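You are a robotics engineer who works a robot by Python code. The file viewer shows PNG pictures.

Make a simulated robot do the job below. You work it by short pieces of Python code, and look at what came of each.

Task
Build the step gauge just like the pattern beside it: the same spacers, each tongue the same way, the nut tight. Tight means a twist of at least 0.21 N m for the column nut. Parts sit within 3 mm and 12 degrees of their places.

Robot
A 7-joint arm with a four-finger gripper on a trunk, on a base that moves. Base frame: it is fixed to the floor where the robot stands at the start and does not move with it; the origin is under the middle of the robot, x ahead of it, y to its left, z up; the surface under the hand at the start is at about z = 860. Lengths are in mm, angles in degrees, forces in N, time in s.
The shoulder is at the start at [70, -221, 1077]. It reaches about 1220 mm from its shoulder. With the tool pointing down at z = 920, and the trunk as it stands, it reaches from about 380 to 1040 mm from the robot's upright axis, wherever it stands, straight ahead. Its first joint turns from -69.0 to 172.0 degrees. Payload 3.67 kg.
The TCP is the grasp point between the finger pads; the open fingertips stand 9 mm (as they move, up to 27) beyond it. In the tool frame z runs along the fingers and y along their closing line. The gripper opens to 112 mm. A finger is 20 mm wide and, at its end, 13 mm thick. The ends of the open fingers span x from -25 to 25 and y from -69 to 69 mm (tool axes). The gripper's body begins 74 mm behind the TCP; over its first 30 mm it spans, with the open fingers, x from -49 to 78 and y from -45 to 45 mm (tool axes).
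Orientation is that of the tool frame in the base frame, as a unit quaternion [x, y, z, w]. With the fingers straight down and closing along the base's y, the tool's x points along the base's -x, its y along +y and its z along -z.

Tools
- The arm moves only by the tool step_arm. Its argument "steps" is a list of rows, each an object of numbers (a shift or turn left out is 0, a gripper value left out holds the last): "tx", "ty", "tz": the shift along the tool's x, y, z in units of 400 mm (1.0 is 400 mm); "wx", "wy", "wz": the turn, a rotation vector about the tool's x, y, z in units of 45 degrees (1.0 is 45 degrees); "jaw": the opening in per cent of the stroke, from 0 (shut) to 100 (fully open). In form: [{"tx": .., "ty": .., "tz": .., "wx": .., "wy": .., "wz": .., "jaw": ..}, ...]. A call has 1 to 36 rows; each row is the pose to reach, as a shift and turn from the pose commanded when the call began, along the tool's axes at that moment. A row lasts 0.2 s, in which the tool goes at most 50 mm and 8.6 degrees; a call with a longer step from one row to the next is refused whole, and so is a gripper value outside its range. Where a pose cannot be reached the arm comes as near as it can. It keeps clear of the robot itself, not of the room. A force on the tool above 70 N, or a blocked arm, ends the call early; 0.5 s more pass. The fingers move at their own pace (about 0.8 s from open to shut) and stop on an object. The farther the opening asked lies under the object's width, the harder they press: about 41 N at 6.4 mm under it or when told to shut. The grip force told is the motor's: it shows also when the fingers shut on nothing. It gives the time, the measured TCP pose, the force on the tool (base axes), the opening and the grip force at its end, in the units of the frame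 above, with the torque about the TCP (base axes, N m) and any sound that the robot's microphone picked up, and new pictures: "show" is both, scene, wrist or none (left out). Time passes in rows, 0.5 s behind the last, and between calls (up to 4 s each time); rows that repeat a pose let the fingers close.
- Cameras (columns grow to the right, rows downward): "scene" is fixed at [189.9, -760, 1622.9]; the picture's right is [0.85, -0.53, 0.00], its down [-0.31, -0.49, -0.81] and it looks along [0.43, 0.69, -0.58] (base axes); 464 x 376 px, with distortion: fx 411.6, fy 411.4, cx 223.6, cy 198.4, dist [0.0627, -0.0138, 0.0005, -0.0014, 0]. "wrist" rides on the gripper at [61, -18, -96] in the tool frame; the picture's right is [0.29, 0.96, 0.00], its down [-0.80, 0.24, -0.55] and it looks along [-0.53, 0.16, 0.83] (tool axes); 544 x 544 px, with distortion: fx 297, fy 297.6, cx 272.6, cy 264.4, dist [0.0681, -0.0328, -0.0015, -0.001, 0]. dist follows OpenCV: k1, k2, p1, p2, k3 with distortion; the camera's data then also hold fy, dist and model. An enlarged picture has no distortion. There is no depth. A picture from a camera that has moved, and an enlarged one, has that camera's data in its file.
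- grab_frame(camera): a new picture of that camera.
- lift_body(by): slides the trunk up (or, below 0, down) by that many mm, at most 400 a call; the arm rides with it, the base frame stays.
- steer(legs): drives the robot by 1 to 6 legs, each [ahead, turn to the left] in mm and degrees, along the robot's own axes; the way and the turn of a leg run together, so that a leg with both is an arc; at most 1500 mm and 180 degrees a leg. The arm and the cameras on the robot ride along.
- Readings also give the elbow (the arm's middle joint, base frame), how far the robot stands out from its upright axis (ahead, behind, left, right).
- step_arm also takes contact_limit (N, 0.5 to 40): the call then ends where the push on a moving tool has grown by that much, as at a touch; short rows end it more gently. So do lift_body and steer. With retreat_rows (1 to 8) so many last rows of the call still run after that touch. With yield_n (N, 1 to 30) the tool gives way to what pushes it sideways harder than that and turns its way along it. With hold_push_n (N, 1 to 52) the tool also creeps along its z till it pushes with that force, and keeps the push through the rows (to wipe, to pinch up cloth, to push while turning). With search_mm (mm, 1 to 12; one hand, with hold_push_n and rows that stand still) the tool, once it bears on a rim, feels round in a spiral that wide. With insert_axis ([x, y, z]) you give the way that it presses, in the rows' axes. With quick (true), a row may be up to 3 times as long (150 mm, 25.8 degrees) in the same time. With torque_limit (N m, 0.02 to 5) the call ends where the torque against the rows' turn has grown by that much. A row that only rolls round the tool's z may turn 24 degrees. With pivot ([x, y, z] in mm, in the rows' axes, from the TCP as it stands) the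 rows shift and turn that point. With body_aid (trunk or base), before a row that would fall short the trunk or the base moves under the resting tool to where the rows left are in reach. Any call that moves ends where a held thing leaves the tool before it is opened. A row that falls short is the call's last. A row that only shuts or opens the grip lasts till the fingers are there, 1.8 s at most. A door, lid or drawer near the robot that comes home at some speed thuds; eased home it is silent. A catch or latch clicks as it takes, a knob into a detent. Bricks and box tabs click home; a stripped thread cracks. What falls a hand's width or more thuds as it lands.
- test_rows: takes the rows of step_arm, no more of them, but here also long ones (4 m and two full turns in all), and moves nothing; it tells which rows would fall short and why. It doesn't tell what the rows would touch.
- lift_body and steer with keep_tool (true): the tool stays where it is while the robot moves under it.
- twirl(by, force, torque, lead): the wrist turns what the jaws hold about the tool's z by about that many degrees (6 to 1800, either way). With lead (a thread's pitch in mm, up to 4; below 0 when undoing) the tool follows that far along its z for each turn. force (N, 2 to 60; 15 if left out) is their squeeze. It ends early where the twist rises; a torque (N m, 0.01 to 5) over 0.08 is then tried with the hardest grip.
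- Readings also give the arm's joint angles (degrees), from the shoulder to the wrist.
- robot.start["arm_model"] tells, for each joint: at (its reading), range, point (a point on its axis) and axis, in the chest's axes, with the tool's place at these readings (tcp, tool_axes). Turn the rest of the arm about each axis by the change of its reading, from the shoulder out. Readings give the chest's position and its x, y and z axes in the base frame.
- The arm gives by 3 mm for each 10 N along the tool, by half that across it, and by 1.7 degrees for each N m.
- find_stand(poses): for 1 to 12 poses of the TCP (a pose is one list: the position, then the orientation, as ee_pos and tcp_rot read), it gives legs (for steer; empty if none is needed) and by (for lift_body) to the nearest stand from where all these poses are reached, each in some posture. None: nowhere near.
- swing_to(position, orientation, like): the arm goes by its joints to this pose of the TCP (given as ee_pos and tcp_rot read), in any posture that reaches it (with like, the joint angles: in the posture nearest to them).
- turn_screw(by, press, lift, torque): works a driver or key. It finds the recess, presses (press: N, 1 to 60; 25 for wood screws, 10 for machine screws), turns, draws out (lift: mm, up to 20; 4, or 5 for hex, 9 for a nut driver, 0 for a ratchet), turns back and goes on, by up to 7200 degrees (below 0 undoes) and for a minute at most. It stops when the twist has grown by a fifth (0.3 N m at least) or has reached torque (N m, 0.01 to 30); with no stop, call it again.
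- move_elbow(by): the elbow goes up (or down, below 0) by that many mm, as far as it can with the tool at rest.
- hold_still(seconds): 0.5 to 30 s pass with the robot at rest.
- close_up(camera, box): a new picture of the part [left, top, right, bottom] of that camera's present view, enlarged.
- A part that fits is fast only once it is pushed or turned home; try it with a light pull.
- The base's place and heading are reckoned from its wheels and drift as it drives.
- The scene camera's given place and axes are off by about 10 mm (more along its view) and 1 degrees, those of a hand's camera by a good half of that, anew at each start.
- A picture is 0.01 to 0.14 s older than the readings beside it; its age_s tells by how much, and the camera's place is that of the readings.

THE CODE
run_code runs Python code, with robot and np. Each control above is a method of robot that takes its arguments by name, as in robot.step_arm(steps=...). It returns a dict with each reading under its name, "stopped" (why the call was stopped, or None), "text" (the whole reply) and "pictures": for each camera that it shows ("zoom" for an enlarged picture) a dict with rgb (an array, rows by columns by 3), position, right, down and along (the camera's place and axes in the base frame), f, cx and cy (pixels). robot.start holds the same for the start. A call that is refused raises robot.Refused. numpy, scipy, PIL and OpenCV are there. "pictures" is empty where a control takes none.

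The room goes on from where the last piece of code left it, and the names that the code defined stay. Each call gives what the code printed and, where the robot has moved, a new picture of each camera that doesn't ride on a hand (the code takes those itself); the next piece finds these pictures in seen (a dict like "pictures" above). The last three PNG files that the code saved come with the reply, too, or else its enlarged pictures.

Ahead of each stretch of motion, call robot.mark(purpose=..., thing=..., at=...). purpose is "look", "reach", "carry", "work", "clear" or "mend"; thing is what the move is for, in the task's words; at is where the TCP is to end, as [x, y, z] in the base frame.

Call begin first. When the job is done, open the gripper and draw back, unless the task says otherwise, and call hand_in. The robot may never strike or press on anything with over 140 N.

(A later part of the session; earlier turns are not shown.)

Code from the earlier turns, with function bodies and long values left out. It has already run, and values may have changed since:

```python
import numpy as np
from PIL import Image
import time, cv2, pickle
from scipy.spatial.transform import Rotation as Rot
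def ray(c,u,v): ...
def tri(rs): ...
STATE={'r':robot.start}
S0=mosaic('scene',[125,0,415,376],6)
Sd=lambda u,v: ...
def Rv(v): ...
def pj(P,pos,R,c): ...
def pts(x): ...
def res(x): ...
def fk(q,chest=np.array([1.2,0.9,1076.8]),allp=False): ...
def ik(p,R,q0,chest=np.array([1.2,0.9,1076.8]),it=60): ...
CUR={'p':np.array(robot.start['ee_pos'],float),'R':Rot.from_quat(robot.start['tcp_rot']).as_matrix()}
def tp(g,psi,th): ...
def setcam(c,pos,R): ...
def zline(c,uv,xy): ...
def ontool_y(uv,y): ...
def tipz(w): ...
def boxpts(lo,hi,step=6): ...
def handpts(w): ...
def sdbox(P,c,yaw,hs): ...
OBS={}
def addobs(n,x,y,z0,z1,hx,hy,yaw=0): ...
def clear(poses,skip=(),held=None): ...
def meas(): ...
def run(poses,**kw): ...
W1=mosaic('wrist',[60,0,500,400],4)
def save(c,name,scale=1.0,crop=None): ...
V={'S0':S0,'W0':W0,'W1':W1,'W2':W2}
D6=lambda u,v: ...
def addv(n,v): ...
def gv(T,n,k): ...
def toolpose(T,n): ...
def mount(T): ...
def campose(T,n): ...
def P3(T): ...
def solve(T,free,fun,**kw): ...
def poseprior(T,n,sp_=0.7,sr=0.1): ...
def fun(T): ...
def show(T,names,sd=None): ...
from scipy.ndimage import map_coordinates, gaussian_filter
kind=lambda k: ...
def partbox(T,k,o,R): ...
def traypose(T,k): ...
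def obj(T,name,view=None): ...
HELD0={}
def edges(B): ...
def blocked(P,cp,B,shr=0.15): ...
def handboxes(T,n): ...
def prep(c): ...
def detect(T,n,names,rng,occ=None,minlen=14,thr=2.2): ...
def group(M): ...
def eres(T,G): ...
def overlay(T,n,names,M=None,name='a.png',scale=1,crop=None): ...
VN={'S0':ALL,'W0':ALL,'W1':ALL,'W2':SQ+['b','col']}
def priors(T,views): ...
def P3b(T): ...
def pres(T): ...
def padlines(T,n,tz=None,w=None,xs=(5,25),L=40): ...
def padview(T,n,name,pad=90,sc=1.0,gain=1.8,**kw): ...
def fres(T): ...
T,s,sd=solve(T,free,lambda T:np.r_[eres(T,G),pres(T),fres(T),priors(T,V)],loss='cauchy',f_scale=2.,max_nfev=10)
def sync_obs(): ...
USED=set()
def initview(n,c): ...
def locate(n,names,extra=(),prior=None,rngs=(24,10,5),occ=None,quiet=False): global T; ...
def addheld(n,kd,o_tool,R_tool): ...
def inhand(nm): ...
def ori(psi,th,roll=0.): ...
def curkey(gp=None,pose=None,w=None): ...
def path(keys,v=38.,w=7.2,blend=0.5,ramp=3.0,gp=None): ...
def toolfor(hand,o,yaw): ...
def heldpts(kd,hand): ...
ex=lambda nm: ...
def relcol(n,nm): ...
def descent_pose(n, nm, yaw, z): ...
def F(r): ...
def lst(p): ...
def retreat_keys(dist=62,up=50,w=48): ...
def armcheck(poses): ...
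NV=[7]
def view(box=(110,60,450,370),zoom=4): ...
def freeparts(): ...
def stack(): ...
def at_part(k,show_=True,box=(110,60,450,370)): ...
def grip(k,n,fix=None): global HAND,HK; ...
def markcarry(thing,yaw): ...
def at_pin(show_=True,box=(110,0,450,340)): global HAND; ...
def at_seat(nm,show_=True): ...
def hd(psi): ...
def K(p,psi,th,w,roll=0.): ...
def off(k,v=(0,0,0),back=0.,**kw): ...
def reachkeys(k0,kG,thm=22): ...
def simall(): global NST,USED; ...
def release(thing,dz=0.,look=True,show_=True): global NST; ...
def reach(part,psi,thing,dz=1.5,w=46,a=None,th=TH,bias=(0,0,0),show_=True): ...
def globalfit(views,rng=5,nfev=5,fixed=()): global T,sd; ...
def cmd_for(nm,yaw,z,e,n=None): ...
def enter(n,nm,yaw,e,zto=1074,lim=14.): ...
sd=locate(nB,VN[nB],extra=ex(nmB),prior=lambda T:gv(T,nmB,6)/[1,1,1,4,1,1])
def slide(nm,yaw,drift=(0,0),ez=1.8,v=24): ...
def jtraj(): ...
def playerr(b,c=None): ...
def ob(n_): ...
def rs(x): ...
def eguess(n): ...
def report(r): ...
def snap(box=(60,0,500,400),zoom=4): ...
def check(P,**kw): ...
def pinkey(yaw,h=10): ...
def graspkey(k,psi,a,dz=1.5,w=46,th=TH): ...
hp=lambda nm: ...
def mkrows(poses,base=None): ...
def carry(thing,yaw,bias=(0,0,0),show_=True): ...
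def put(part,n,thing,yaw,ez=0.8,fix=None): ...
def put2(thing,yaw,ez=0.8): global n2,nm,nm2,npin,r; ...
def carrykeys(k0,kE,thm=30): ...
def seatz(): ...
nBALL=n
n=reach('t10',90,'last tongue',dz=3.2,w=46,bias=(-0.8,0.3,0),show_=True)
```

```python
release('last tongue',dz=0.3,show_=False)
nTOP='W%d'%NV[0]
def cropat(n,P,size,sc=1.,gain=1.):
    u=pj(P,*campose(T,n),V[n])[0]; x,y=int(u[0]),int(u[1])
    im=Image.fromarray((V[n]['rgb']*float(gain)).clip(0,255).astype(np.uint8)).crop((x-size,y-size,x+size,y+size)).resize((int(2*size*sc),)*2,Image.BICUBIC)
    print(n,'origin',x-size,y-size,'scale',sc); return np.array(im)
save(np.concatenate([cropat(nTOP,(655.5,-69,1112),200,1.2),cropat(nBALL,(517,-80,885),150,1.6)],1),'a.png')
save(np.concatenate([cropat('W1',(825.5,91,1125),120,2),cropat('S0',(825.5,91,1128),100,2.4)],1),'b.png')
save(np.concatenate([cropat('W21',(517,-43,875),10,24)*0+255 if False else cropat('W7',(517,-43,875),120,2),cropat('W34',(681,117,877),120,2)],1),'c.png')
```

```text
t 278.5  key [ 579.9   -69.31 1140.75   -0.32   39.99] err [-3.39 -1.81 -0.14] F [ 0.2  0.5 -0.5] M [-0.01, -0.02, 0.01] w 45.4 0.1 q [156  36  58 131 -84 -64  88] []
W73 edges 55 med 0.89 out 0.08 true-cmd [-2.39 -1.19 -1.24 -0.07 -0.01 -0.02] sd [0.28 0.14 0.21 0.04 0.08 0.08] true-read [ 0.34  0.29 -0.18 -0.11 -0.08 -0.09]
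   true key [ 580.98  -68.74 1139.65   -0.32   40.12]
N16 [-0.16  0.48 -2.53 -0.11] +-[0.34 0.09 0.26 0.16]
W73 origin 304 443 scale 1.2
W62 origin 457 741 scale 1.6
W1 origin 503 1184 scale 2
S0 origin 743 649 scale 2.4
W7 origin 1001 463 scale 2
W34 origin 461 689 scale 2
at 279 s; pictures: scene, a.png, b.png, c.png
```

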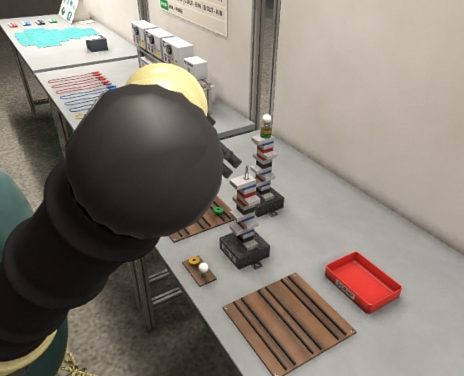

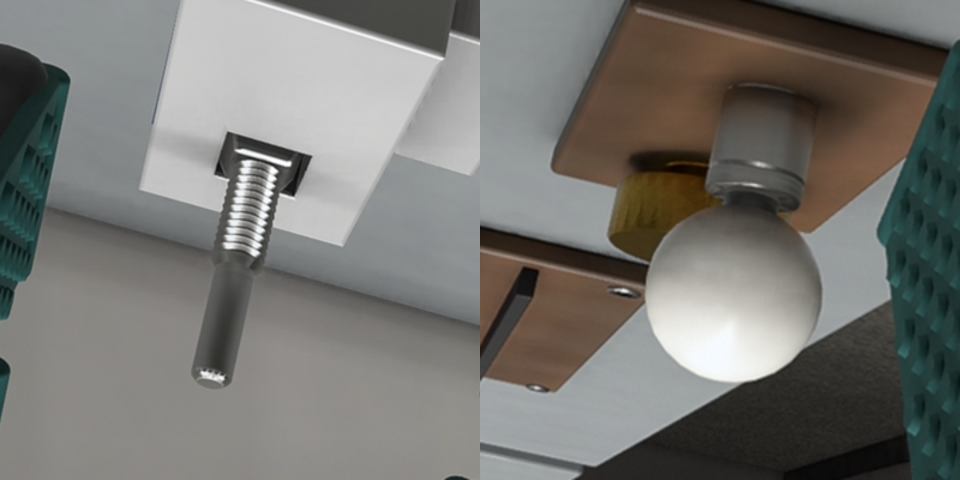

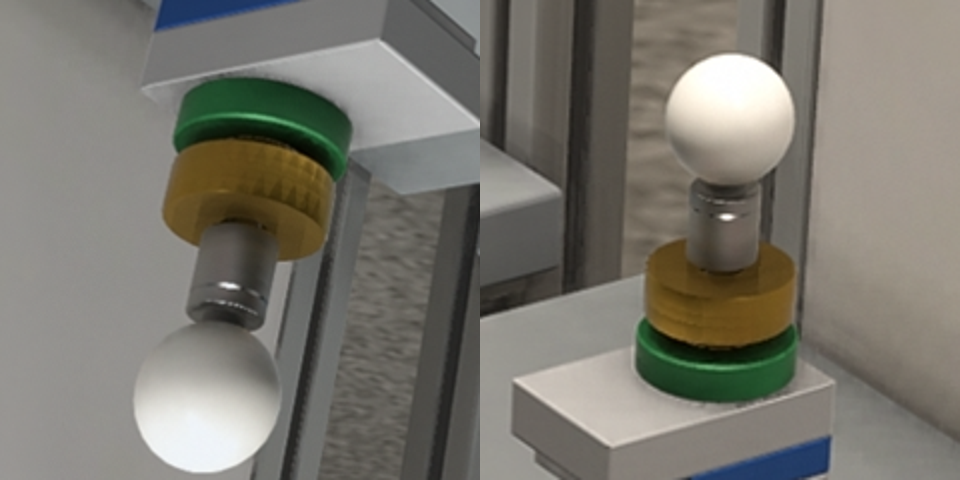

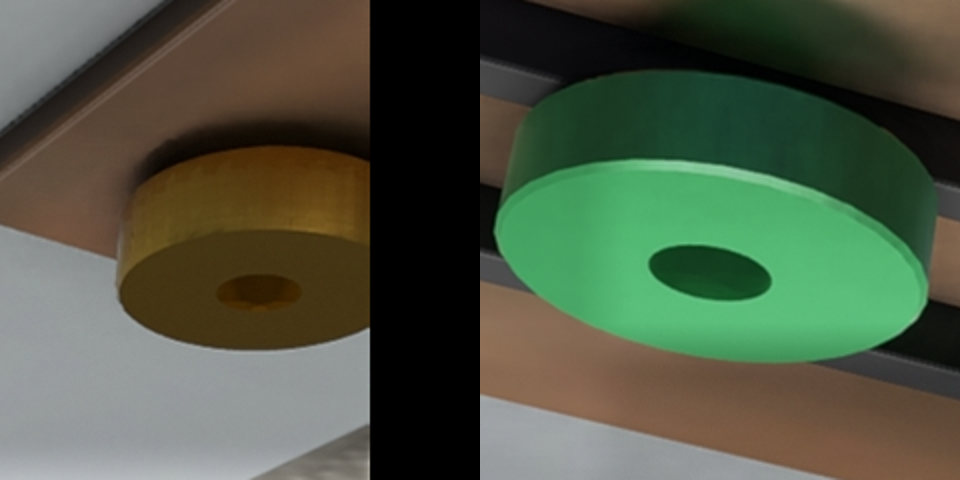

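```python
def circ(o,R,z,r,half=None):
    def f(cp,t):
        a=t*2*np.pi
        if half is not None:
            d=R.T@(cp-o); a0=np.arctan2(d[1],d[0])+(0 if half=='near' else np.pi); a=a0+(t-.5)*np.radians(140)
        return np.stack([r*np.cos(a),r*np.sin(a),np.full_like(a,z)],1)@R.T+o
    return f
def side(o,R,z0,z1,r,sg):
    def f(cp,t):
        d=R.T@(cp-o); a=np.arctan2(d[1],d[0])+sg*np.arccos(min(1,r/np.hypot(*d[:2])))
        return np.stack([np.full_like(t,r*np.cos(a)),np.full_like(t,r*np.sin(a)),z0+(z1-z0)*t],1)@R.T+o
    return f
def sph(c,r):
    def f(cp,t):
        d=cp-c; D=np.linalg.norm(d); d=d/D; u=np.array([0,0,-1.])+d*d[2]; u/=np.linalg.norm(u); v=np.cross(d,u); a=np.radians(45)+t*np.radians(270)
        return c+d*r*r/D+(np.outer(np.cos(a),u)+np.outer(np.sin(a),v))*r*np.sqrt(1-(r/D)**2)
    return f
T.update({'wR':15.,'wr':4.3,'wt':7.5,'nR':14.,'nr':3.8,'nb':3.,'nt':14.,'sR':6.3,'sh':16.,'bz':30.,'bR':12.,'pr':2.75,'pz':1133.6,'tr':4.,'tz':1115.,'zbd':866.})
addv('Cw',(681,117,872.7)); addv('Cn',(516.5,-43,865.5)); addv('Cb',(516.5,-98,865.5)); T.update({'Pw':1099.,'Pn':1106.,'Pb':1121.})
I3=np.eye(3)
def curves(T,name,n):
    kd=name[1]
    if name[0]=='C': o=gv(T,name,3); R=I3
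    elif name[0]=='P': o=np.r_[gv(T,'p',2),T[name]]; R=I3
    elif name[0]=='B': o=np.r_[gv(T,'b',2)+(gv(T,name,3)[:2] if kd!='p' else 0),T[name+'.2'] if kd!='p' else 0]; R=I3
    elif name[0]=='G':
        p,Rt=toolpose(T,n); d=gv(T,name,6); o0,R0=HELD0[name]; o=p+Rt@(o0+R0@d[:3]); R=Rt@R0@Rv(d[3:])
    top=name[0]=='P'
    if kd=='w':
        c=[(circ(o,R,0,T['wR'],'near'),16),(side(o,R,1,T['wt']-1,T['wR'],1),2),(side(o,R,1,T['wt']-1,T['wR'],-1),2)]
        c+=[(circ(o,R,T['wt'],T['wR']-.15,'near'),16)] if top else [(circ(o,R,T['wt'],T['wR']-.15,'far'),16),(circ(o,R,T['wt'],T['wr']),14)]
    if kd=='n':
        c=[(circ(o,R,T['nb'],T['nR'],'near'),16),(side(o,R,T['nb']+1,T['nt']-1,T['nR'],1),3),(side(o,R,T['nb']+1,T['nt']-1,T['nR'],-1),3),(circ(o,R,T['nt'],T['nR']),28)]
        if not top: c+=[(circ(o,R,T['nt'],T['nr']),14)]
    if kd=='b':
        c=[(sph(o+R[:,2]*T['bz'],T['bR']),28),(circ(o,R,0,T['sR'],'near'),8),(side(o,R,1,9,T['sR'],1),3),(side(o,R,1,9,T['sR'],-1),3)]
    if kd=='p':
        c=[(side(o,R,T['tz']+3,T['pz']-2,T['pr'],s_),8) for s_ in(1,-1)]+[(circ(o,R,T['pz']-0.8,T['pr'],'far'),5)]
    return c
def cdetect(T,n,names,rng,thr=2.0,occ=()):
    c=V[n]; I=prep(c); cp,cR=campose(T,n); H_,W_=I[0].shape; out=[]
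    oc=(handboxes(T,n) if c['cam']=='wrist' else [])+[obj(T,k,n) for k in occ]
    for k in names:
        for j,(f,m) in enumerate(curves(T,k,n)):
            t=(np.arange(m)+.5)/m; P=f(cp,t)
            if (((P-cp)@cR)[:,2]<20).any(): continue
            ok=np.ones(m,bool)
            for b in oc: ok&=~blocked(P,cp,b,0.8)
            for ti,Pi in zip(t[ok],P[ok]):
                U=pj(f(cp,ti+np.linspace(-.5,.5,7)/m),cp,cR,c); u=U[3]
                if not(rng+12<u[0]<W_-rng-12 and rng+12<u[1]<H_-rng-12): continue
                d=U[4]-U[2]; d/=np.linalg.norm(d); nn=np.array([-d[1],d[0]]); off_=np.arange(-rng-2,rng+2.01,.5)
                X=U[:,None,:]+off_[None,:,None]*nn
                g=np.gradient(np.stack([map_coordinates(a,[X[...,1],X[...,0]],order=1) for a in I],-1).mean(0),.5,axis=0); sc=np.linalg.norm(g,axis=1)/1.732
                b=np.argmax(np.sqrt(sc)*np.exp(-.5*(off_/(rng*.9))**2)*((sc>=np.roll(sc,1))&(sc>=np.roll(sc,-1))))
                if b<3 or b>len(off_)-4 or sc[b]<thr: continue
                y0,y1,y2=sc[b-1:b+2]; q=u+nn*(off_[b]+.5*np.clip(.5*(y0-y2)/(y0-2*y1+y2-1e-9),-1,1))
                out.append((n,k,j,ti,nn,float(nn@q),np.hypot(.9,.1*c['f']/((Pi-cp)@cR)[2]),q))
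    return out
def cgroup(M):
    G={}
    for m in M: G.setdefault((m[0],m[1]),{}).setdefault(m[2],[]).append(m)
    return {k:{j:tuple(np.array([m[i] for m in v]) for i in(3,4,5,6)) for j,v in d.items()} for k,d in G.items()}
def cres(T,G):
    r=[np.zeros(0)]; C={}
    for (n,k),d in G.items():
        if n not in C: C[n]=campose(T,n)
        cv=curves(T,k,n)
        for j,(t,nn,dd,sig) in d.items(): r.append(((pj(cv[j][0](C[n][0],t),*C[n],V[n])*nn).sum(1)-dd)/sig)
    return np.concatenate(r)
def ctile(n,names,P,size=130,out=300,M=None):
    im=V[n]['rgb'].copy(); cp,cR=campose(T,n)
    for k in names:
        for f,m in curves(T,k,n):
            for u in pj(f(cp,np.linspace(0,1,m*2)),cp,cR,V[n]): cv2.circle(im,(int(u[0]*8),int(u[1]*8)),7,(255,0,255),-1,cv2.LINE_AA,3)
    u=pj(P,cp,cR,V[n])[0]; x,y=int(u[0]),int(u[1])
    return np.array(Image.fromarray(im).crop((x-size,y-size,x+size,y+size)).resize((out,out),Image.LANCZOS))
print(tri([ray(setcam(S0,*campose(T,'S0')),*Sd(457,1554)),ray(setcam(V['W62'],*campose(T,'W62')),457+(734-480)/1.6,741+291/1.6)]))
print(tri([ray(setcam(S0,*campose(T,'S0')),*Sd(828,682)),ray(setcam(W1,*campose(T,'W1')),*D6(363,828))]))
```

```text
(array([516.2 , -94.74, 894.99]), [0.2387277886057696, 0.23872778860562324])
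(array([ 827.01,   92.17, 1152.66]), [0.4134383414822737, 0.41343834148261216])
at 279 s; pictures: none, as the robot has not moved
```

```python
addv('Cb',(516.2,-94.7,865.5)); T['bz']=29.5; T['Pb']=1123.
def cfit(CV,free,rngs,prior=lambda T:[]):
    global T,sd
    for rng in rngs:
        M=sum([cdetect(T,n,ks,rng) for n,ks in CV.items()],[]); G=cgroup(M)
        T,s,sd=solve(T,free,lambda T:np.r_[cres(T,G),prior(T)],loss='cauchy',f_scale=rng/4,max_nfev=30)
    e=cres(T,G); print(len(M),'med %.2f out %.2f'%(np.median(np.abs(e)),(np.abs(e)>3).mean()))
v3=lambda n:[f'{n}.{i}' for i in range(3)]
cfit({n:['Cw'] for n in('S0','W0','W1','W5','W9','W34')},v3('Cw')+['wR','wr','wt'],(12,7,4)); show(T,['Cw','wR','wr','wt'],sd)
cfit({n:['Cn'] for n in('S0','W1','W7','W11','W33')},v3('Cn')[:2]+['nR','nr','nt','nb'],(12,7,4)); show(T,['Cn','nR','nr','nt','nb'],sd)
cfit({n:['Cb'] for n in('S0','W62','W38')},v3('Cb')+['sR','bz','bR'],(12,7,4)); show(T,['Cb','sR','bz','bR'],sd)
cfit({n:['Bp'] for n in('S0','W1','W73','W69','W65','W61','W57','W53','W64','W68','W72')},['pr','pz'],(8,5,4)); show(T,['pr','pz'],sd)
cfit({n:['Pw','Pn','Pb'] for n in('S0','W1')},['Pw','Pn','Pb','p.0','p.1'],(10,6,4)); show(T,['Pw','Pn','Pb','p'],sd)
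row1=[ctile('W34',['Cw'],gv(T,'Cw',3)+[0,0,4]),ctile('W11',['Cn'],gv(T,'Cn',3)+[0,0,8],100),ctile('W62',['Cb'],gv(T,'Cb',3)+[0,0,20])]
row2=[ctile('W73',['Bp'],(655.5,-69,1118)),ctile('W1',['Pw','Pn','Pb'],(826,91,1130)),ctile('S0',['Pw','Pn','Pb'],(826,91,1130),100)]
save(np.concatenate([np.concatenate(row1,1),np.concatenate(row2,1)]),'a.png',1.2)
```

```text
275 med 1.13 out 0.15
Cw [680.04 116.35 874.57] +-[0.08 0.09 0.22]
wR [15.85] +-[0.07]
wr [4.15] +-[0.1]
wt [6.15] +-[0.24]
260 med 1.05 out 0.02
Cn [516.03 -44.43 865.5 ] +-[0.06 0.09 0.  ]
nR [14.31] +-[0.05]
nr [4.24] +-[0.06]
nt [15.95] +-[0.08]
nb [5.92] +-[0.11]
126 med 0.28 out 0.01
Cb [516.15 -94.98 866.6 ] +-[0.04 0.13 0.14]
sR [7.01] +-[0.07]
bz [28.41] +-[0.15]
bR [12.4] +-[0.05]
209 med 0.43 out 0.00
pr [2.93] +-[0.02]
pz [1133.8] +-[0.05]
245 med 0.41 out 0.04
Pw [1101.69] +-[0.37]
Pn [1106.84] +-[0.32]
Pb [1125.3] +-[0.28]
p [825.1   90.37   0.06] +-[0.46 0.54 0.  ]
at 279 s; pictures: a.png
```

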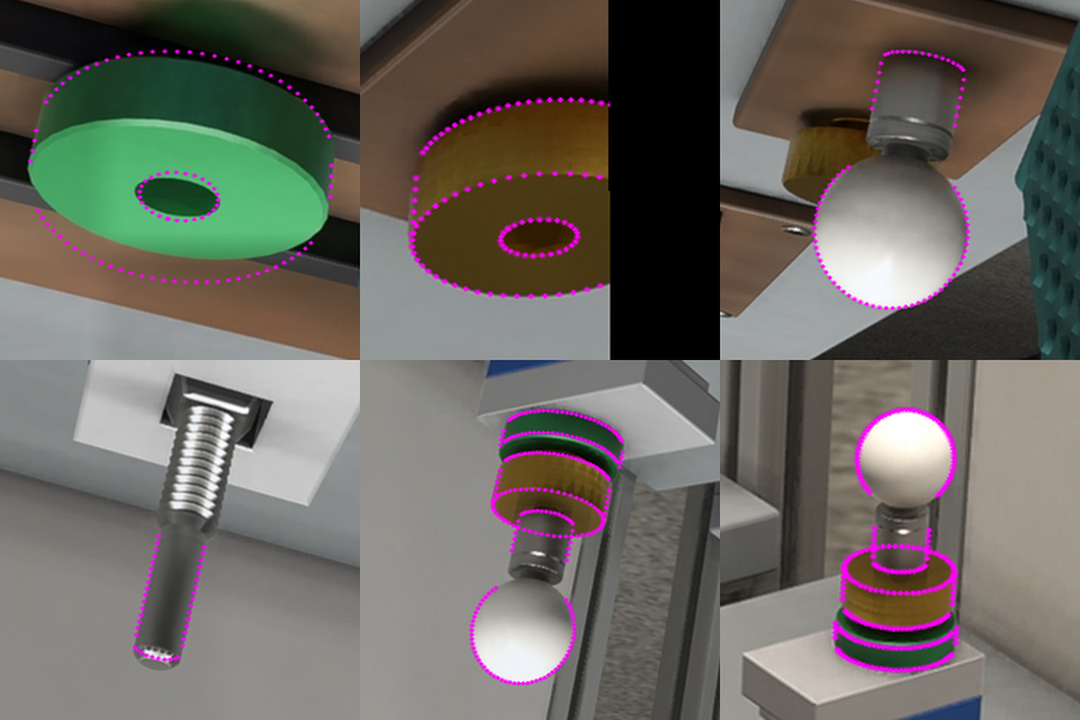

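```python
T['nb']-=1.1; T['nt']-=1.1; T['Cn.2']=866.6; T['Pn']+=1.1
_curves=curves
T.update({'Cw.3':0.,'Cw.4':8.,'wt':7.5,'wR':15.5,'Cw.2':872.})
def curves(T,name,n):
    if name!='Cw': return _curves(T,name,n)
    o=gv(T,name,3); R=Rv([T['Cw.3'],T['Cw.4'],0])
    return [(circ(o,R,0.3,T['wR'],'near'),16),(side(o,R,1,T['wt']-1,T['wR'],1),2),(side(o,R,1,T['wt']-1,T['wR'],-1),2),(circ(o,R,T['wt']-.3,T['wR'],'far'),16),(circ(o,R,T['wt'],T['wr']),14)]
cfit({n:['Cw'] for n in('S0','W0','W1','W5','W9','W34','W18','W31','W55','W59')},v3('Cw')+['Cw.3','Cw.4','wR','wr','wt'],(14,10,7,4)); show(T,['Cw','wR','wr','wt'],sd)
c0=gv(T,'Cw',3)+[0,0,4]
save(np.concatenate([ctile('W34',['Cw'],c0),ctile('W18',['Cw'],c0,170),ctile('W5',['Cw'],c0,70),ctile('S0',['Cw'],c0,55)],1),'a.png',1)
```

```text
489 med 0.35 out 0.01
Cw [679.17 116.75 872.53  -0.09  11.74] +-[0.04 0.04 0.06 0.19 0.18]
wR [15.76] +-[0.04]
wr [4.4] +-[0.04]
wt [8.02] +-[0.08]
at 279 s; pictures: a.png
```

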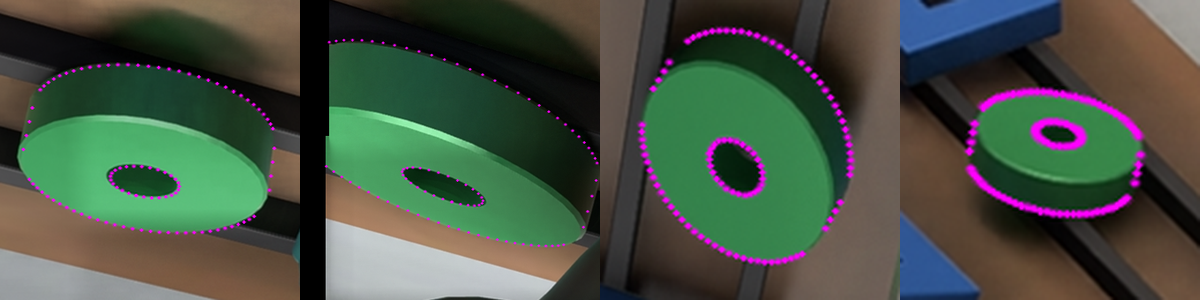

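```python
def sync_round():
    for k,(c,z1,h_) in dict(ball=(gv(T,'Cb',2),908,12.5),nut=(gv(T,'Cn',2),881.6,14.4),wash=(gv(T,'Cw',2)+[.8,0],883.5,16)).items():
        OBS.pop(k,None)
        if k not in USED: addobs(k,*c,866,z1,h_,h_)
    addobs('pin',*gv(T,'b',2),1100,1135.5,4,4)
    if 'wash' in USED: addobs('washB',*gv(T,'b',2),1099,1108,16,16)
    if 'nut' in USED: addobs('nutB',*gv(T,'b',2),1108,1123,14.4,14.4)
sync_obs(); sync_round()
kG=K([674+0.8,116.75+0.2,874.2],0,0,44); k0=curkey()
P=path([k0,K([590,60,1090],0,24,44),off(kG,(-4,0,70),th=2),kG],blend=[.5,(.5,.6)]); check(P); print(clear(P,skip=['table','wash']))
```

```text
14 rows [(5.8, 'wash'), (8.3, 'table'), (29.8, 'pin'), (30.3, 'pattern'), (36.2, 'N16')]
arm: forearm clear (8, 'pin', 13) min|j6| 64 limit margin 14 err 0.000 q [120.  11.  58.  97. -61. -64.  71.] elbow [ 529. -290. 1315.]
[((29.8, 2), ('pin', 'fing')), ((30.3, 13), ('pattern', 'body')), ((36.2, 3), ('N16', 'fing')), ((45.8, 4), ('N14', 'fing')), ((51.3, 13), ('pbase', 'fing')), ((52.1, 3), ('N15', 'fing')), ((53.8, 2), ('col', 'fing'))]
at 279 s; pictures: scene
```

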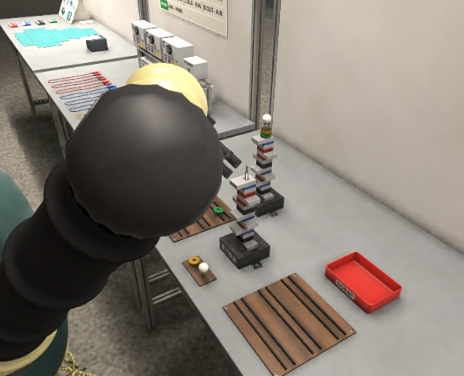

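```python
for th in(8,14,20,28):
    kG=K([677.5,117,874.2],0,th,44); P=path([k0,K([580,60,1080],0,(40+th)/2,44),off(kG,(-8,0,65)),kG],blend=[.5,(.5,.6)]); print(th,clear(P,skip=['table','wash'])[:2]); armcheck(P)
for nm_,g in(('nut',(516-25,-44.4,874)),('ball',(516-25,-95,885)),('top',(655.5-25,-69,1112))):
    for psi in(0,45,90):
        R=ori(psi,0); p=np.array(g)+[25,0,27]; q,e=ik(p,R,np.array(STATE['r']['joint angles'])); PP=fk(q,allp=True)[2]; print(nm_,psi,np.round(q),round(e,3),np.round(PP[3]),round(min(sdbox(np.linspace(PP[3],PP[5],30),*OBS[o]).min() for o in('pin','N16'))))
```

```text
8 [((31.9, 2), ('pin', 'fing')), ((35.0, 2), ('N16', 'fing'))]
arm: forearm clear (24, 'pin', 12) min|j6| 59 limit margin 14 err 0.000 q [123.  10.  57. 102. -69. -59.  78.] elbow [ 517. -287. 1338.]
14 [((32.7, 2), ('pin', 'fing')), ((35.5, 2), ('N16', 'fing'))]
arm: forearm clear (37, 'pin', 12) min|j6| 56 limit margin 14 err 0.000 q [125.  10.  55. 105. -75. -56.  85.] elbow [ 507. -282. 1355.]
20 [((33.4, 2), ('pin', 'fing')), ((36.1, 2), ('N16', 'fing'))]
arm: forearm clear (52, 'pin', 12) min|j6| 54 limit margin 14 err 0.000 q [127.   9.  54. 109. -83. -54.  92.] elbow [ 498. -274. 1371.]
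28 [((34.5, 2), ('pin', 'fing')), ((36.7, 2), ('N16', 'fing'))]
arm: forearm clear (62, 'N16', 12) min|j6| 52 limit margin 14 err 0.000 q [129.   7.  52. 113. -93. -52. 103.] elbow [ 487. -261. 1388.]
nut 0 [131.  29.  52. 131. -70. -58.  84.] 0.0 [ 437. -451. 1368.] 105
nut 45 [129.  31.  55. 131. -71. -60.  40.] 0.0 [ 444. -463. 1350.] 105
nut 90 [127.  32.  57. 131. -72. -63.  -4.] 0.0 [ 449. -472. 1333.] 105
ball 0 [134.  36.  50. 133. -70. -60.  79.] 0.0 [ 403. -503. 1362.] 108
ball 45 [131.  38.  52. 133. -71. -63.  35.] 0.0 [ 409. -515. 1344.] 108
ball 90 [129.  39.  55. 133. -72. -65.  -9.] 0.0 [ 413. -524. 1327.] 108
top 0 [140.  31.  59. 105. -50. -80.  59.] 0.0 [ 383. -462. 1417.] 225
top 45 [136.  33.  64. 105. -53. -84.  16.] 0.0 [ 399. -475. 1393.] 225
top 90 [132.  34.  69. 105. -56. -86. -27.] 0.0 [ 412. -484. 1371.] 225
at 279 s; pictures: none, as the robot has not moved
```

```python
kG=K([677.0,117,874.0],0,20,44); P=path([k0,K([580,60,1080],0,30,44),off(kG,(-8,0,65)),kG],blend=[.5,(.5,.6)]); check(P)
robot.mark(purpose='reach',thing='green washer',at=lst(P[-1][0])); r=run(P)
def locate2(n,boxes,rounds,extra=(),prior=None,rngs=(20,10,5),occ=None):
    global T
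    free=[f'{n}.{i}' for i in range(6)]+list(extra)
    for rng in rngs:
        G=group(detect(T,n,boxes,rng,occ=occ)) if boxes else {}; CM=cdetect(T,n,rounds,rng); CG=cgroup(CM)
        T,s,sd=solve(T,free,lambda T:np.r_[eres(T,G) if G else [],cres(T,CG),poseprior(T,n,0.8,0.08),prior(T) if prior else []],loss='soft_l1' if rng>8 else 'cauchy',f_scale=rng/3,max_nfev=25)
    e=cres(T,CG); print(n,'arcs',len(CM),'med %.2f out %.2f'%(np.median(np.abs(e)),(np.abs(e)>3).mean()),'true-cmd',gv(T,n,6),'true-read',np.array(poseprior(T,n,1,1)),'\n   true key',curkey(pose=toolpose(T,n))[:5])
    return sd
n=view((130,90,430,340)); locate2(n,[],['Cw']); save(ctile(n,['Cw'],gv(T,'Cw',3),400,700),'a.png')
```

```text
13 rows [(5.7, 'wash'), (8.0, 'table'), (33.4, 'pin'), (36.1, 'N16'), (47.3, 'N14')]
arm: forearm clear (52, 'pin', 12) min|j6| 54 limit margin 14 err 0.000 q [127.   9.  54. 109. -83. -54.  92.] elbow [ 498. -274. 1371.]
t 281.7  key [674.83 116.98 874.93   0.15  19.81] err [-2.06 -0.1   0.88] F [ 0.7  0.2 -0.7] M [0.01, 0.0, -0.04] w 44.3 0.0 q [127   9  54 109 -83 -54  92] []
W74 arcs 50 med 0.40 out 0.00 true-cmd [-1.75 -0.47  1.13  0.28  0.08  0.2 ] true-read [ 0.58 -0.45  1.01 -0.01 -0.04  0.  ] 
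   true key [675.2  116.64 875.15   0.2   19.92]
at 282 s; pictures: scene, a.png
```

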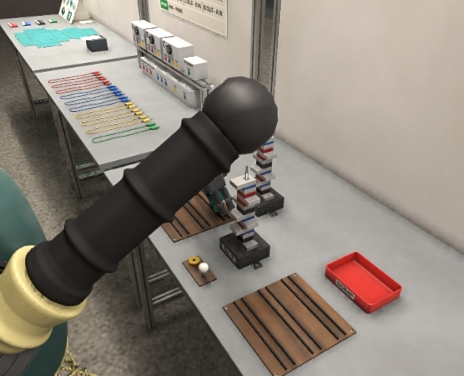

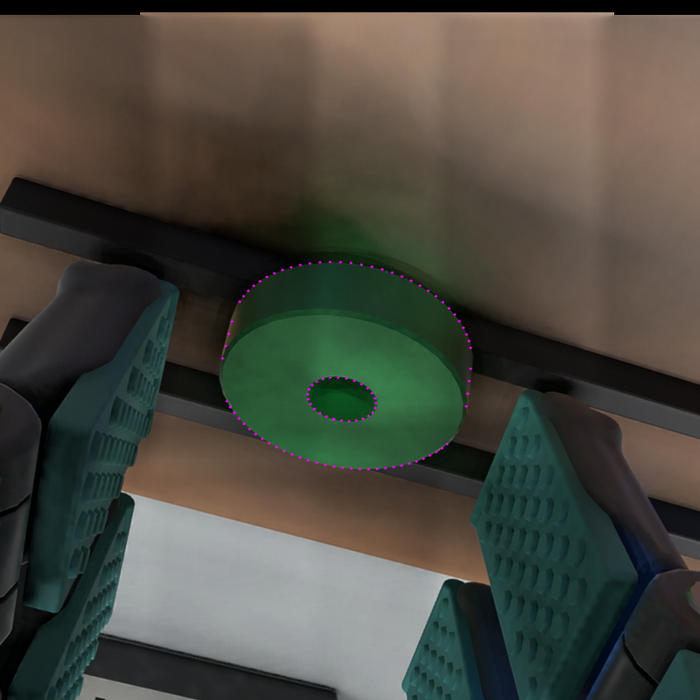

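```python
fix=np.array([2.8,0,-1.7]); pc=CUR['p']+fix
r=run([(pc,CUR['R'],44)]*2+[(pc,CUR['R'],24.)]*2)
n1=view((150,120,410,320))
p,R=toolpose(T,n); p=p+fix; Rw=Rv([T['Cw.3'],T['Cw.4'],0]); ot=R.T@(gv(T,'Cw',3)-p); ot[1]=0; HANDR=(ot,R.T@Rw)
def addround(n,kd,hand):
    nm=f'G{kd}_{n}'; HELD0[nm]=(np.array(hand[0]),np.array(hand[1])); addv(nm,np.zeros(6)); return nm
def fitheld(n,nm,sig=(1.5,.5,1.5,1.5,3),rngs=(16,8,5)):
    global T
    for rng in rngs:
        CM=cdetect(T,n,[nm],rng); CG=cgroup(CM)
        T,s,sd=solve(T,[f'{nm}.{i}' for i in range(5)],lambda T:np.r_[cres(T,CG),gv(T,nm,5)/np.array(sig)],loss='soft_l1',f_scale=rng/4)
    e=cres(T,CG); print(nm,len(CM),'med %.2f'%np.median(np.abs(e)),gv(T,nm,5),'+-',np.array([sd[f'{nm}.{i}'] for i in range(5)])); o,R=inhand(nm); print('  in tool',o,'axis',R[:,2])
    return o,R
nm=addround(n1,'w',HANDR); HANDR=fitheld(n1,nm)
p,R=toolpose(T,n1); save(ctile(n1,[nm],p+R@HANDR[0],300,600),'a.png')
```

```text
t 283.2  key [677.56 116.48 873.35   0.15  19.7 ] err [-2.06 -0.6   0.98] F [0.   0.12 0.  ] M [0.01, 0.05, 0.06] w 32.0 39.8 q [127   9  54 109 -83 -53  92] []
Gw_W75 50 med 0.34 [-0.52 -0.23  0.26 -0.74  4.99] +- [0.33 0.06 0.26 0.3  0.32]
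  in tool [24.51 -0.23 27.76] axis [-0.6   0.02 -0.8 ]
at 283 s; pictures: scene, a.png
```

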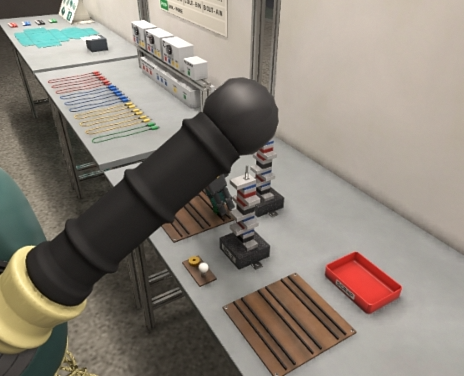

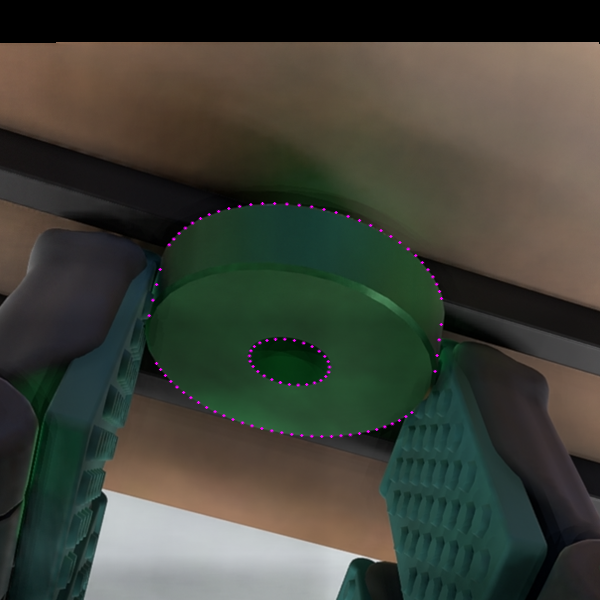

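```python
USED.add('wash'); OBS.pop('wash',None)
def toolfor_round(hand,o,psi):
    ot,Rt=hand; ax=Rt[:,2]
    th=np.degrees(np.arctan2(-ax[0],-ax[2])); R=ori(psi,th); a=R@ax; R=Rot.from_rotvec(np.cross(a,[0,0,1])).as_matrix()@R
    return np.array(o)-R@ot,R
bx,by,byaw=gv(T,'b',3); EMEAN=np.array([-1.2,-0.6,0.])
ax_=HANDR[1][:,2].copy(); ax_[1]=0; ax_/=np.linalg.norm(ax_); Rh=Rot.from_rotvec(np.cross(HANDR[1][:,2],ax_)).as_matrix()@HANDR[1]
kE=off(curkey(pose=toolfor_round((HANDR[0],Rh),(bx,by,1144),0)),-EMEAN); k0=curkey(); print(kE)
hw_=boxpts((-16,-16,0),(16,16,8),4)@HANDR[1].T+HANDR[0]
P=path([k0,off(k0,(0,0,190)),K([660,10,1195],0,33,24),off(kE,(0,0,42)),kE],blend=[(.7,.5),.5,(.5,.8)]); check(P,held=hw_)
robot.mark(purpose='carry',thing='green washer',at=lst(toolfor_round(HANDR,(bx,by,1100),0)[0])); r=run(P)
def at_pin_round(kd,hand,extra_boxes=(),sig=(1.5,.5,1.5,1.5,3),box=(110,40,450,340),rounds=('Bp',)):
    n=view(box); nm=addround(n,kd,hand)
    hand=fitheld(n,nm,sig)
    B=obj(T,'col'); VN[n]=['N%d'%i for i in range(12,17)]+['p']+['P%d'%i for i in range(17)]
    HB='Hblu_'+n
    locate2(n,VN[n],list(rounds),rngs=(14,8,5))
    p,R=toolpose(T,n); o=p+R@hand[0]; print('part-pin',o-[*gv(T,'b',2),0],'axis',R@hand[1][:,2])
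    return n,nm,hand
npin,nm,HANDR=at_pin_round('w',HANDR)
save(ctile(npin,[nm,'Bp'],(bx,by,1130),330,800),'a.png')
```

```text
[ 655.84  -68.15 1144.32   -0.     36.65   24.      0.  ]
16 rows [(6.6, 'table'), (8.4, 'pin'), (11.6, 'pin'), (12.3, 'table'), (43.3, 'col')]
arm: forearm clear (52, 'pin', 0) min|j6| 54 limit margin 20 err 0.000 q [149.  34.  58. 121. -83. -65.  80.] elbow [ 315. -490. 1452.]
t 286.8  key [ 654.15  -69.83 1144.93    0.11   36.47] err [-1.58 -1.65  0.59] F [ 0.3 -0.4 -0.2] M [0.0, 0.0, 0.01] w 32.0 39.9 q [149  35  58 121 -82 -65  79] []
Gw_W76 50 med 0.37 [ 0.25  0.   -0.15 -0.11  0.28] +- [0.35 0.07 0.23 0.3  0.31]
  in tool [24.4  -0.23 28.03] axis [-0.6   0.02 -0.8 ]
W76 arcs 16 med 0.56 out 0.00 true-cmd [-1.19 -1.95  0.07  0.03  0.16  0.09] true-read [ 0.77 -0.42 -0.36  0.05 -0.04 -0.06] 
   true key [ 654.54  -70.08 1144.4     0.09   36.49]
part-pin [   0.16   -1.33 1143.93] axis [0.01 0.02 1.  ]
at 287 s; pictures: scene, a.png
```

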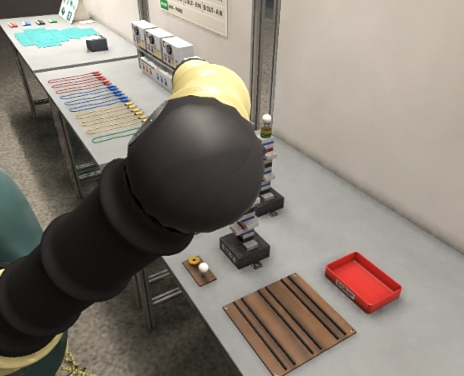

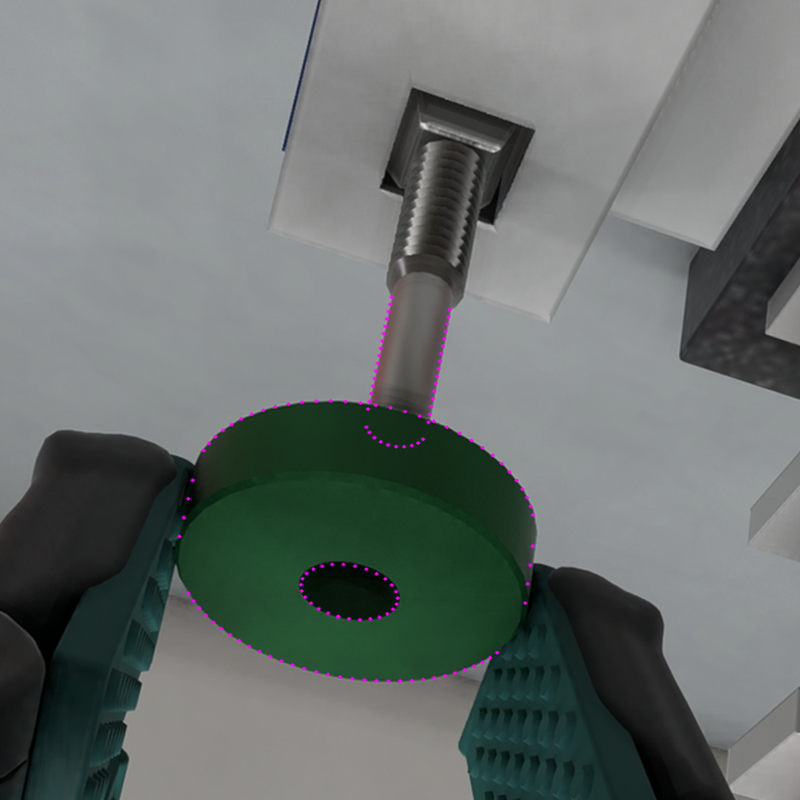

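```python
def round_rows(n,hand,zs,e,psi,w):
    ax_=hand[1][:,2].copy(); ax_[1]*=0.4; ax_/=np.linalg.norm(ax_); Rh=Rot.from_rotvec(np.cross(hand[1][:,2],ax_)).as_matrix()@hand[1]
    out=[]
    for z in zs:
        p,R=toolfor_round((hand[0],Rh),(*gv(T,'b',2),z),psi); out.append((p-np.array(e),R,w))
    return out
e=eguess(npin); print(e)
P=round_rows(npin,HANDR,[1141,1138,1130,1120,1110,1100.3],e,0,24.)
r=run(P,contact_limit=10.)
if r['stopped']:
    pm,_=meas(); CUR['p']=np.r_[P[-1][0][:2],pm[2]]; CUR['R']=P[-1][1]
n2,nm2,H2=at_pin_round('w',HANDR,rounds=('Bp',))
save(ctile(n2,[nm2,'Bp'],(bx,by,1112),330,700),'a.png')
```

```text
[-1.2  -1.21  0.03]
t 289.1  key [ 653.34  -69.53 1099.82    0.14   36.62] err [-2.04 -1.96 -0.94] F [1.8 0.2 0.5] M [0.03, -0.07, -0.03] w 32.0 39.8 q [147  34  56 124 -88 -62  84] []
Gw_W77 47 med 0.39 [-0.6  -0.06  0.37 -0.    0.32] +- [0.37 0.07 0.24 0.31 0.33]
  in tool [24.66 -0.28 27.38] axis [-0.61  0.02 -0.8 ]
W77 arcs 19 med 0.40 out 0.00 true-cmd [-1.02 -1.42 -0.78  0.13  0.17  0.09] true-read [ 0.53 -0.09  0.04  0.13 -0.08 -0.09] 
   true key [ 654.45  -68.88 1099.97    0.09   36.76]
part-pin [  -0.53   -0.19 1099.87] axis [0.01 0.01 1.  ]
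at 289 s; pictures: scene, a.png
```

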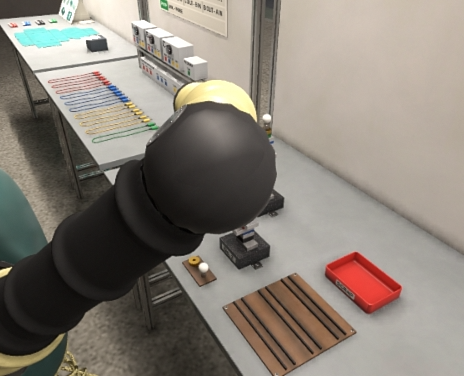

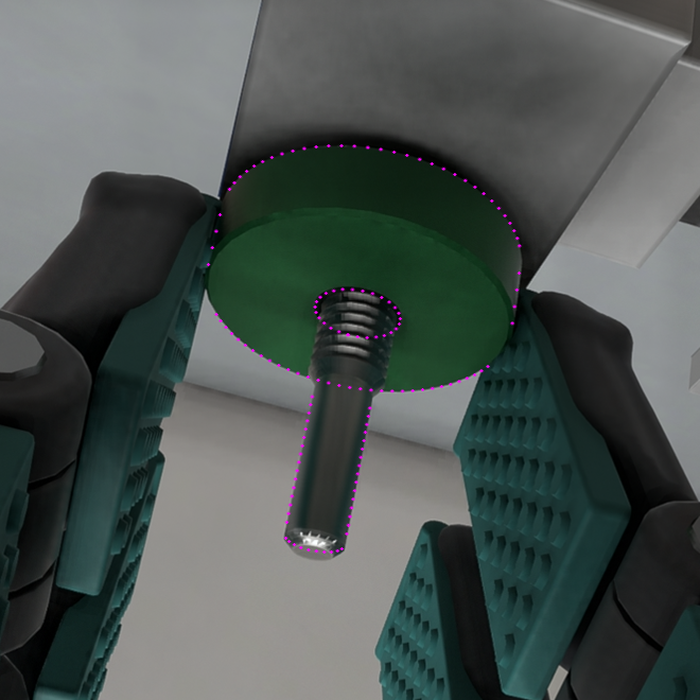

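```python
sync_round()
k0,k1=retreat_keys(w=46); P=[(CUR['p']+[0,0,.3],CUR['R'],46)]+path([k0,k1],v=32,ramp=1.5)
robot.mark(purpose='clear',thing='green washer',at=lst(P[-1][0])); r=run(P)
nW=view((130,60,430,330)); addv('Bw',(0,0,1099.8)); locate2(nW,['N%d'%i for i in range(10,17)]+['p'],['Bp','Bw'],extra=v3('Bw'),prior=lambda T:gv(T,'Bw',2)/.3,rngs=(14,8,5)); show(T,['Bw'])
save(ctile(nW,['Bw','Bp'],(bx,by,1112),200,600),'b.png')
GP=np.array([0,0,27.])
k0=curkey(); kG=K([516.0+0.9,-44.4+0.3,872.6],90,0,42); print(k0)
P=path([k0,K([530,-55,1090],40,14,42),off(kG,(0,0,90)),kG],blend=[.5,(.6,.6)]); check(P); print(clear(P,skip=['table','nut']))
```

```text
t 290.8  key [ 592.61  -66.53 1151.21    0.14   36.73] err [-0.84  1.04  0.46] F [-1.2  0.3 -0.4] M [-0.01, 0.0, -0.01] w 46.2 0.1 q [153  36  60 127 -81 -66  84] []
W78 arcs 69 med 0.33 out 0.01 true-cmd [-1.24 -0.13 -0.11  0.13  0.02  0.08] true-read [-0.5  -0.75 -0.28  0.09 -0.1  -0.04] 
   true key [ 592.32  -67.6  1150.63    0.08   36.91]
Bw [  -2.92   -0.29 1101.26] 
[ 613.56  -67.66 1165.76    0.     36.93   46.      0.46]
20 rows [(5.7, 'nut'), (6.6, 'table'), (15.3, 'ball'), (32.4, 'N16'), (43.1, 'pin')]
arm: forearm clear (44, 'N16', 19) min|j6| 65 limit margin 13 err 0.000 q [121.  34.  62. 131. -75. -67.  -3.] elbow [ 460. -489. 1297.]
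[((15.3, 19), ('ball', 'fing')), ((32.4, 6), ('N16', 'fing')), ((43.1, 2), ('pin', 'fing')), ((43.8, 18), ('N16', 'body')), ((45.9, 4), ('washB', 'fing')), ((50.6, 19), ('base2', 'fing')), ((55.7, 6), ('N15', 'fing'))]
at 291 s; pictures: scene, b.png
```

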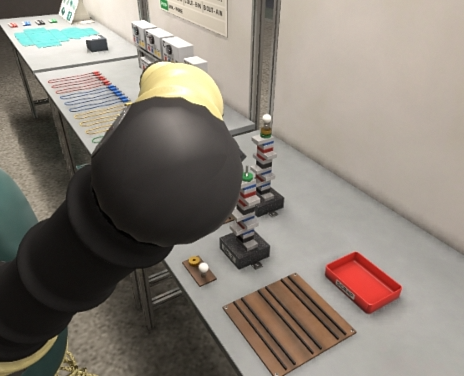

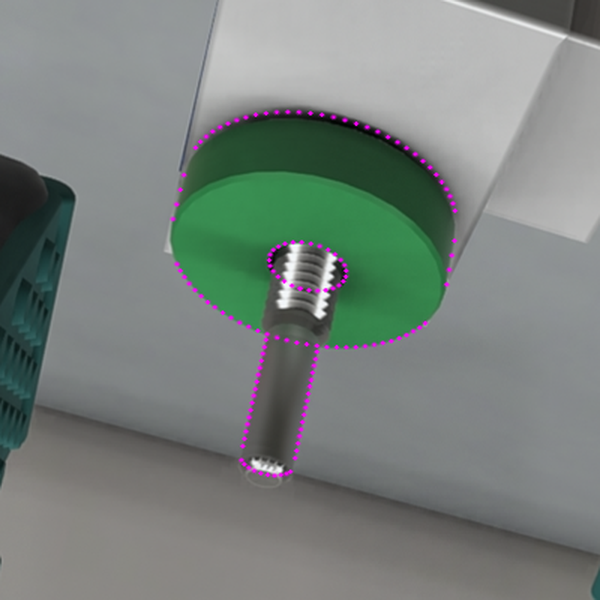

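```python
addv('Bw',(0,0,1099.8))
robot.mark(purpose='reach',thing='column nut',at=lst(P[-1][0])); r=run(P)
n=view((110,90,450,380)); locate2(n,[],['Cn','Cb'],rngs=(24,10,5)); save(ctile(n,['Cn','Cb'],gv(T,'Cn',3)+[0,-10,10],450,750),'a.png')
```

```text
t 295.2  key [515.74 -43.51 873.4   89.92  -0.24] err [-1.2  0.7  0.8] F [-0.3 -0.5  0.2] M [0.0, 0.02, -0.01] w 42.3 0.0 q [122  34  62 131 -75 -68  -3] []
W79 arcs 92 med 0.35 out 0.02 true-cmd [-0.12 -0.41  1.4   0.1   0.01 -0.18] true-read [ 1.48 -0.86  0.49  0.28 -0.02 -0.13] 
   true key [516.78 -44.46 874.    89.82   0.1 ]
at 295 s; pictures: scene, a.png
```

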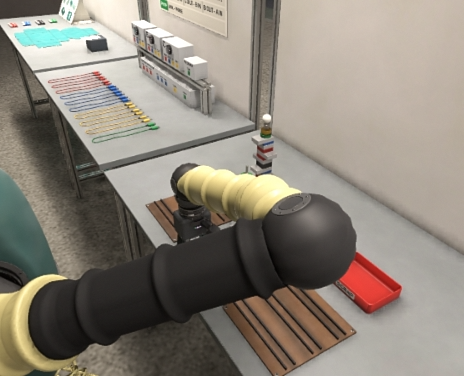

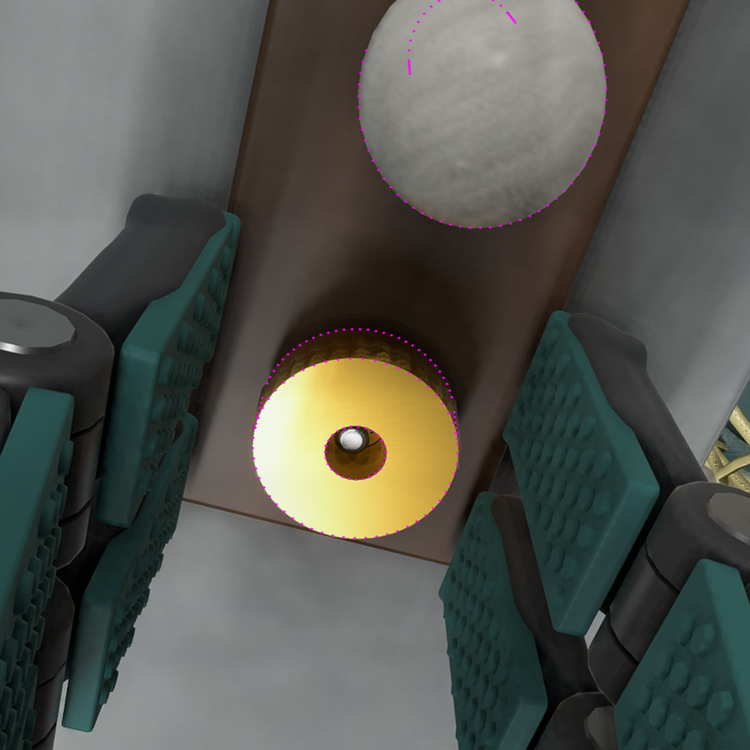

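```python
r=run([(CUR['p'],CUR['R'],18.)]*2)
USED.add('nut'); OBS.pop('nut',None)
robot.mark(purpose='carry',thing='column nut',at=[655.5,-69,1148.])
r=run([(CUR['p']+[0,0,d],CUR['R'],18.) for d in(5,14)],contact_limit=8.)
p,R=toolpose(T,n); ot=R.T@(gv(T,'Cn',3)-p); ot[:2]=0; HANDR=(ot,R.T@np.eye(3)); print(ot)
n1=view((150,140,410,380)); nm=addround(n1,'n',HANDR); HANDR=fitheld(n1,nm,sig=(1,1,1.5,2,2))
p,R=toolpose(T,n1); save(ctile(n1,[nm],p+R@HANDR[0],280,560),'a.png')
```

```text
t 295.9  key [515.8  -43.58 873.2   89.92  -0.16] err [-1.1  0.6  0.6] F [0.1  0.25 0.16] M [-0.02, -0.01, 0.0] w 28.2 38.1 q [122  34  62 131 -75 -68  -3] []
t 296.9  key [514.4  -44.28 887.7   89.92  -0.16] err [-2.5 -0.1  1.1] F [ 0.2 -0.3 -0.7] M [0.0, 0.02, 0.04] w 28.2 38.1 q [123  34  63 131 -73 -68  -3] []
[ 0.   0.  34.4]
Gn_W80 58 med 0.18 [ 0.52 -0.25  0.6   0.14 -0.44] +- [0.11 0.15 0.22 0.34 0.45]
  in tool [ 0.25 -0.53 33.8 ] axis [ 0.    0.01 -1.  ]
at 297 s; pictures: scene, a.png
```

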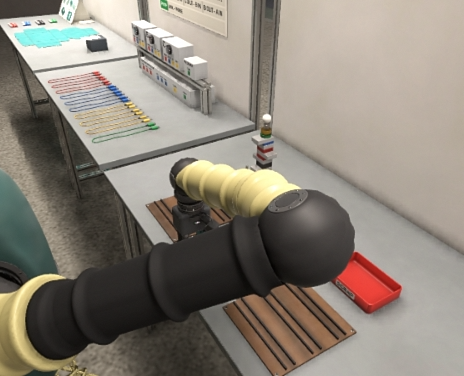

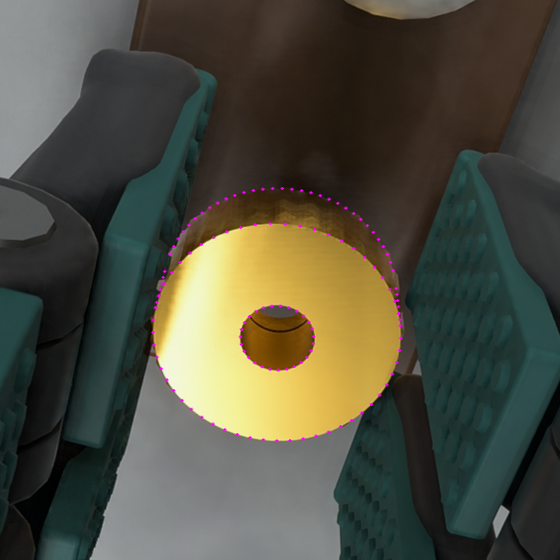

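```python
def vert_key(hand,z,psi,w,e):
    R=ori(psi,0); p=np.array([*gv(T,'b',2),z])-R@hand[0]-np.array(e); return curkey(pose=(p,R),w=w)
EMEAN=np.array([-1.0,-0.4,0.2]); k0=curkey(); kE=vert_key(HANDR,1144,90,18.,EMEAN)
hn_=boxpts((-14.4,-14.4,0),(14.4,14.4,15),4)@HANDR[1].T+HANDR[0]
P=path([k0,off(k0,(0,0,310)),off(kE,(0,0,48)),kE],blend=[(.35,.5),(.5,.8)]); check(P,held=hn_); print(clear(P[:-3],held=hn_,skip=['table','ball'])[:4])
r=run(P)
npin,nm,HANDR=at_pin_round('n',HANDR,sig=(.7,.7,.7,1,1),box=(110,60,450,380))
save(ctile(npin,[nm,'Bp','Bw'],(bx,by,1130),330,800),'a.png')
```

```text
15 rows [(8.3, 'pin'), (13.4, 'ball'), (16.5, 'pin'), (19.8, 'table'), (23.7, 'ball')]
arm: forearm clear (50, 'N16', 0) min|j6| 68 limit margin 13 err 0.000 q [132.  34.  73. 102. -55. -91. -27.] elbow [ 413. -483. 1370.]
[((45.2, 0), ('N16', 'body')), ((51.3, 11), ('pin', 'held')), ((56.6, 0), ('N8', 'body')), ((58.1, 11), ('pin', 'fing'))]
t 300.2  key [ 652.36  -66.81 1149.3    89.92   -0.24] err [-3.55  1.62 -1.3 ] F [ 0.7  0.2 -0.6] M [0.01, -0.03, 0.03] w 28.2 38.6 q [132  34  73 103 -55 -91 -26] []
Gn_W81 58 med 0.15 [ 0.06 -0.06  0.1  -0.08 -0.19] +- [0.1  0.14 0.21 0.32 0.42]
  in tool [ 0.31 -0.59 33.7 ] axis [-0.    0.01 -1.  ]
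W81 arcs 2 med 2.13 out 0.50 true-cmd [-2.21  0.3  -1.57 -0.2   0.15  0.01] true-read [ 0.18 -0.78  0.1  -0.03  0.04  0.02] 
   true key [ 653.68  -68.12 1149.03   90.01   -0.2 ]
part-pin [  -1.23    0.53 1142.33] axis [-0.01  0.    1.  ]
at 300 s; pictures: scene, a.png
```

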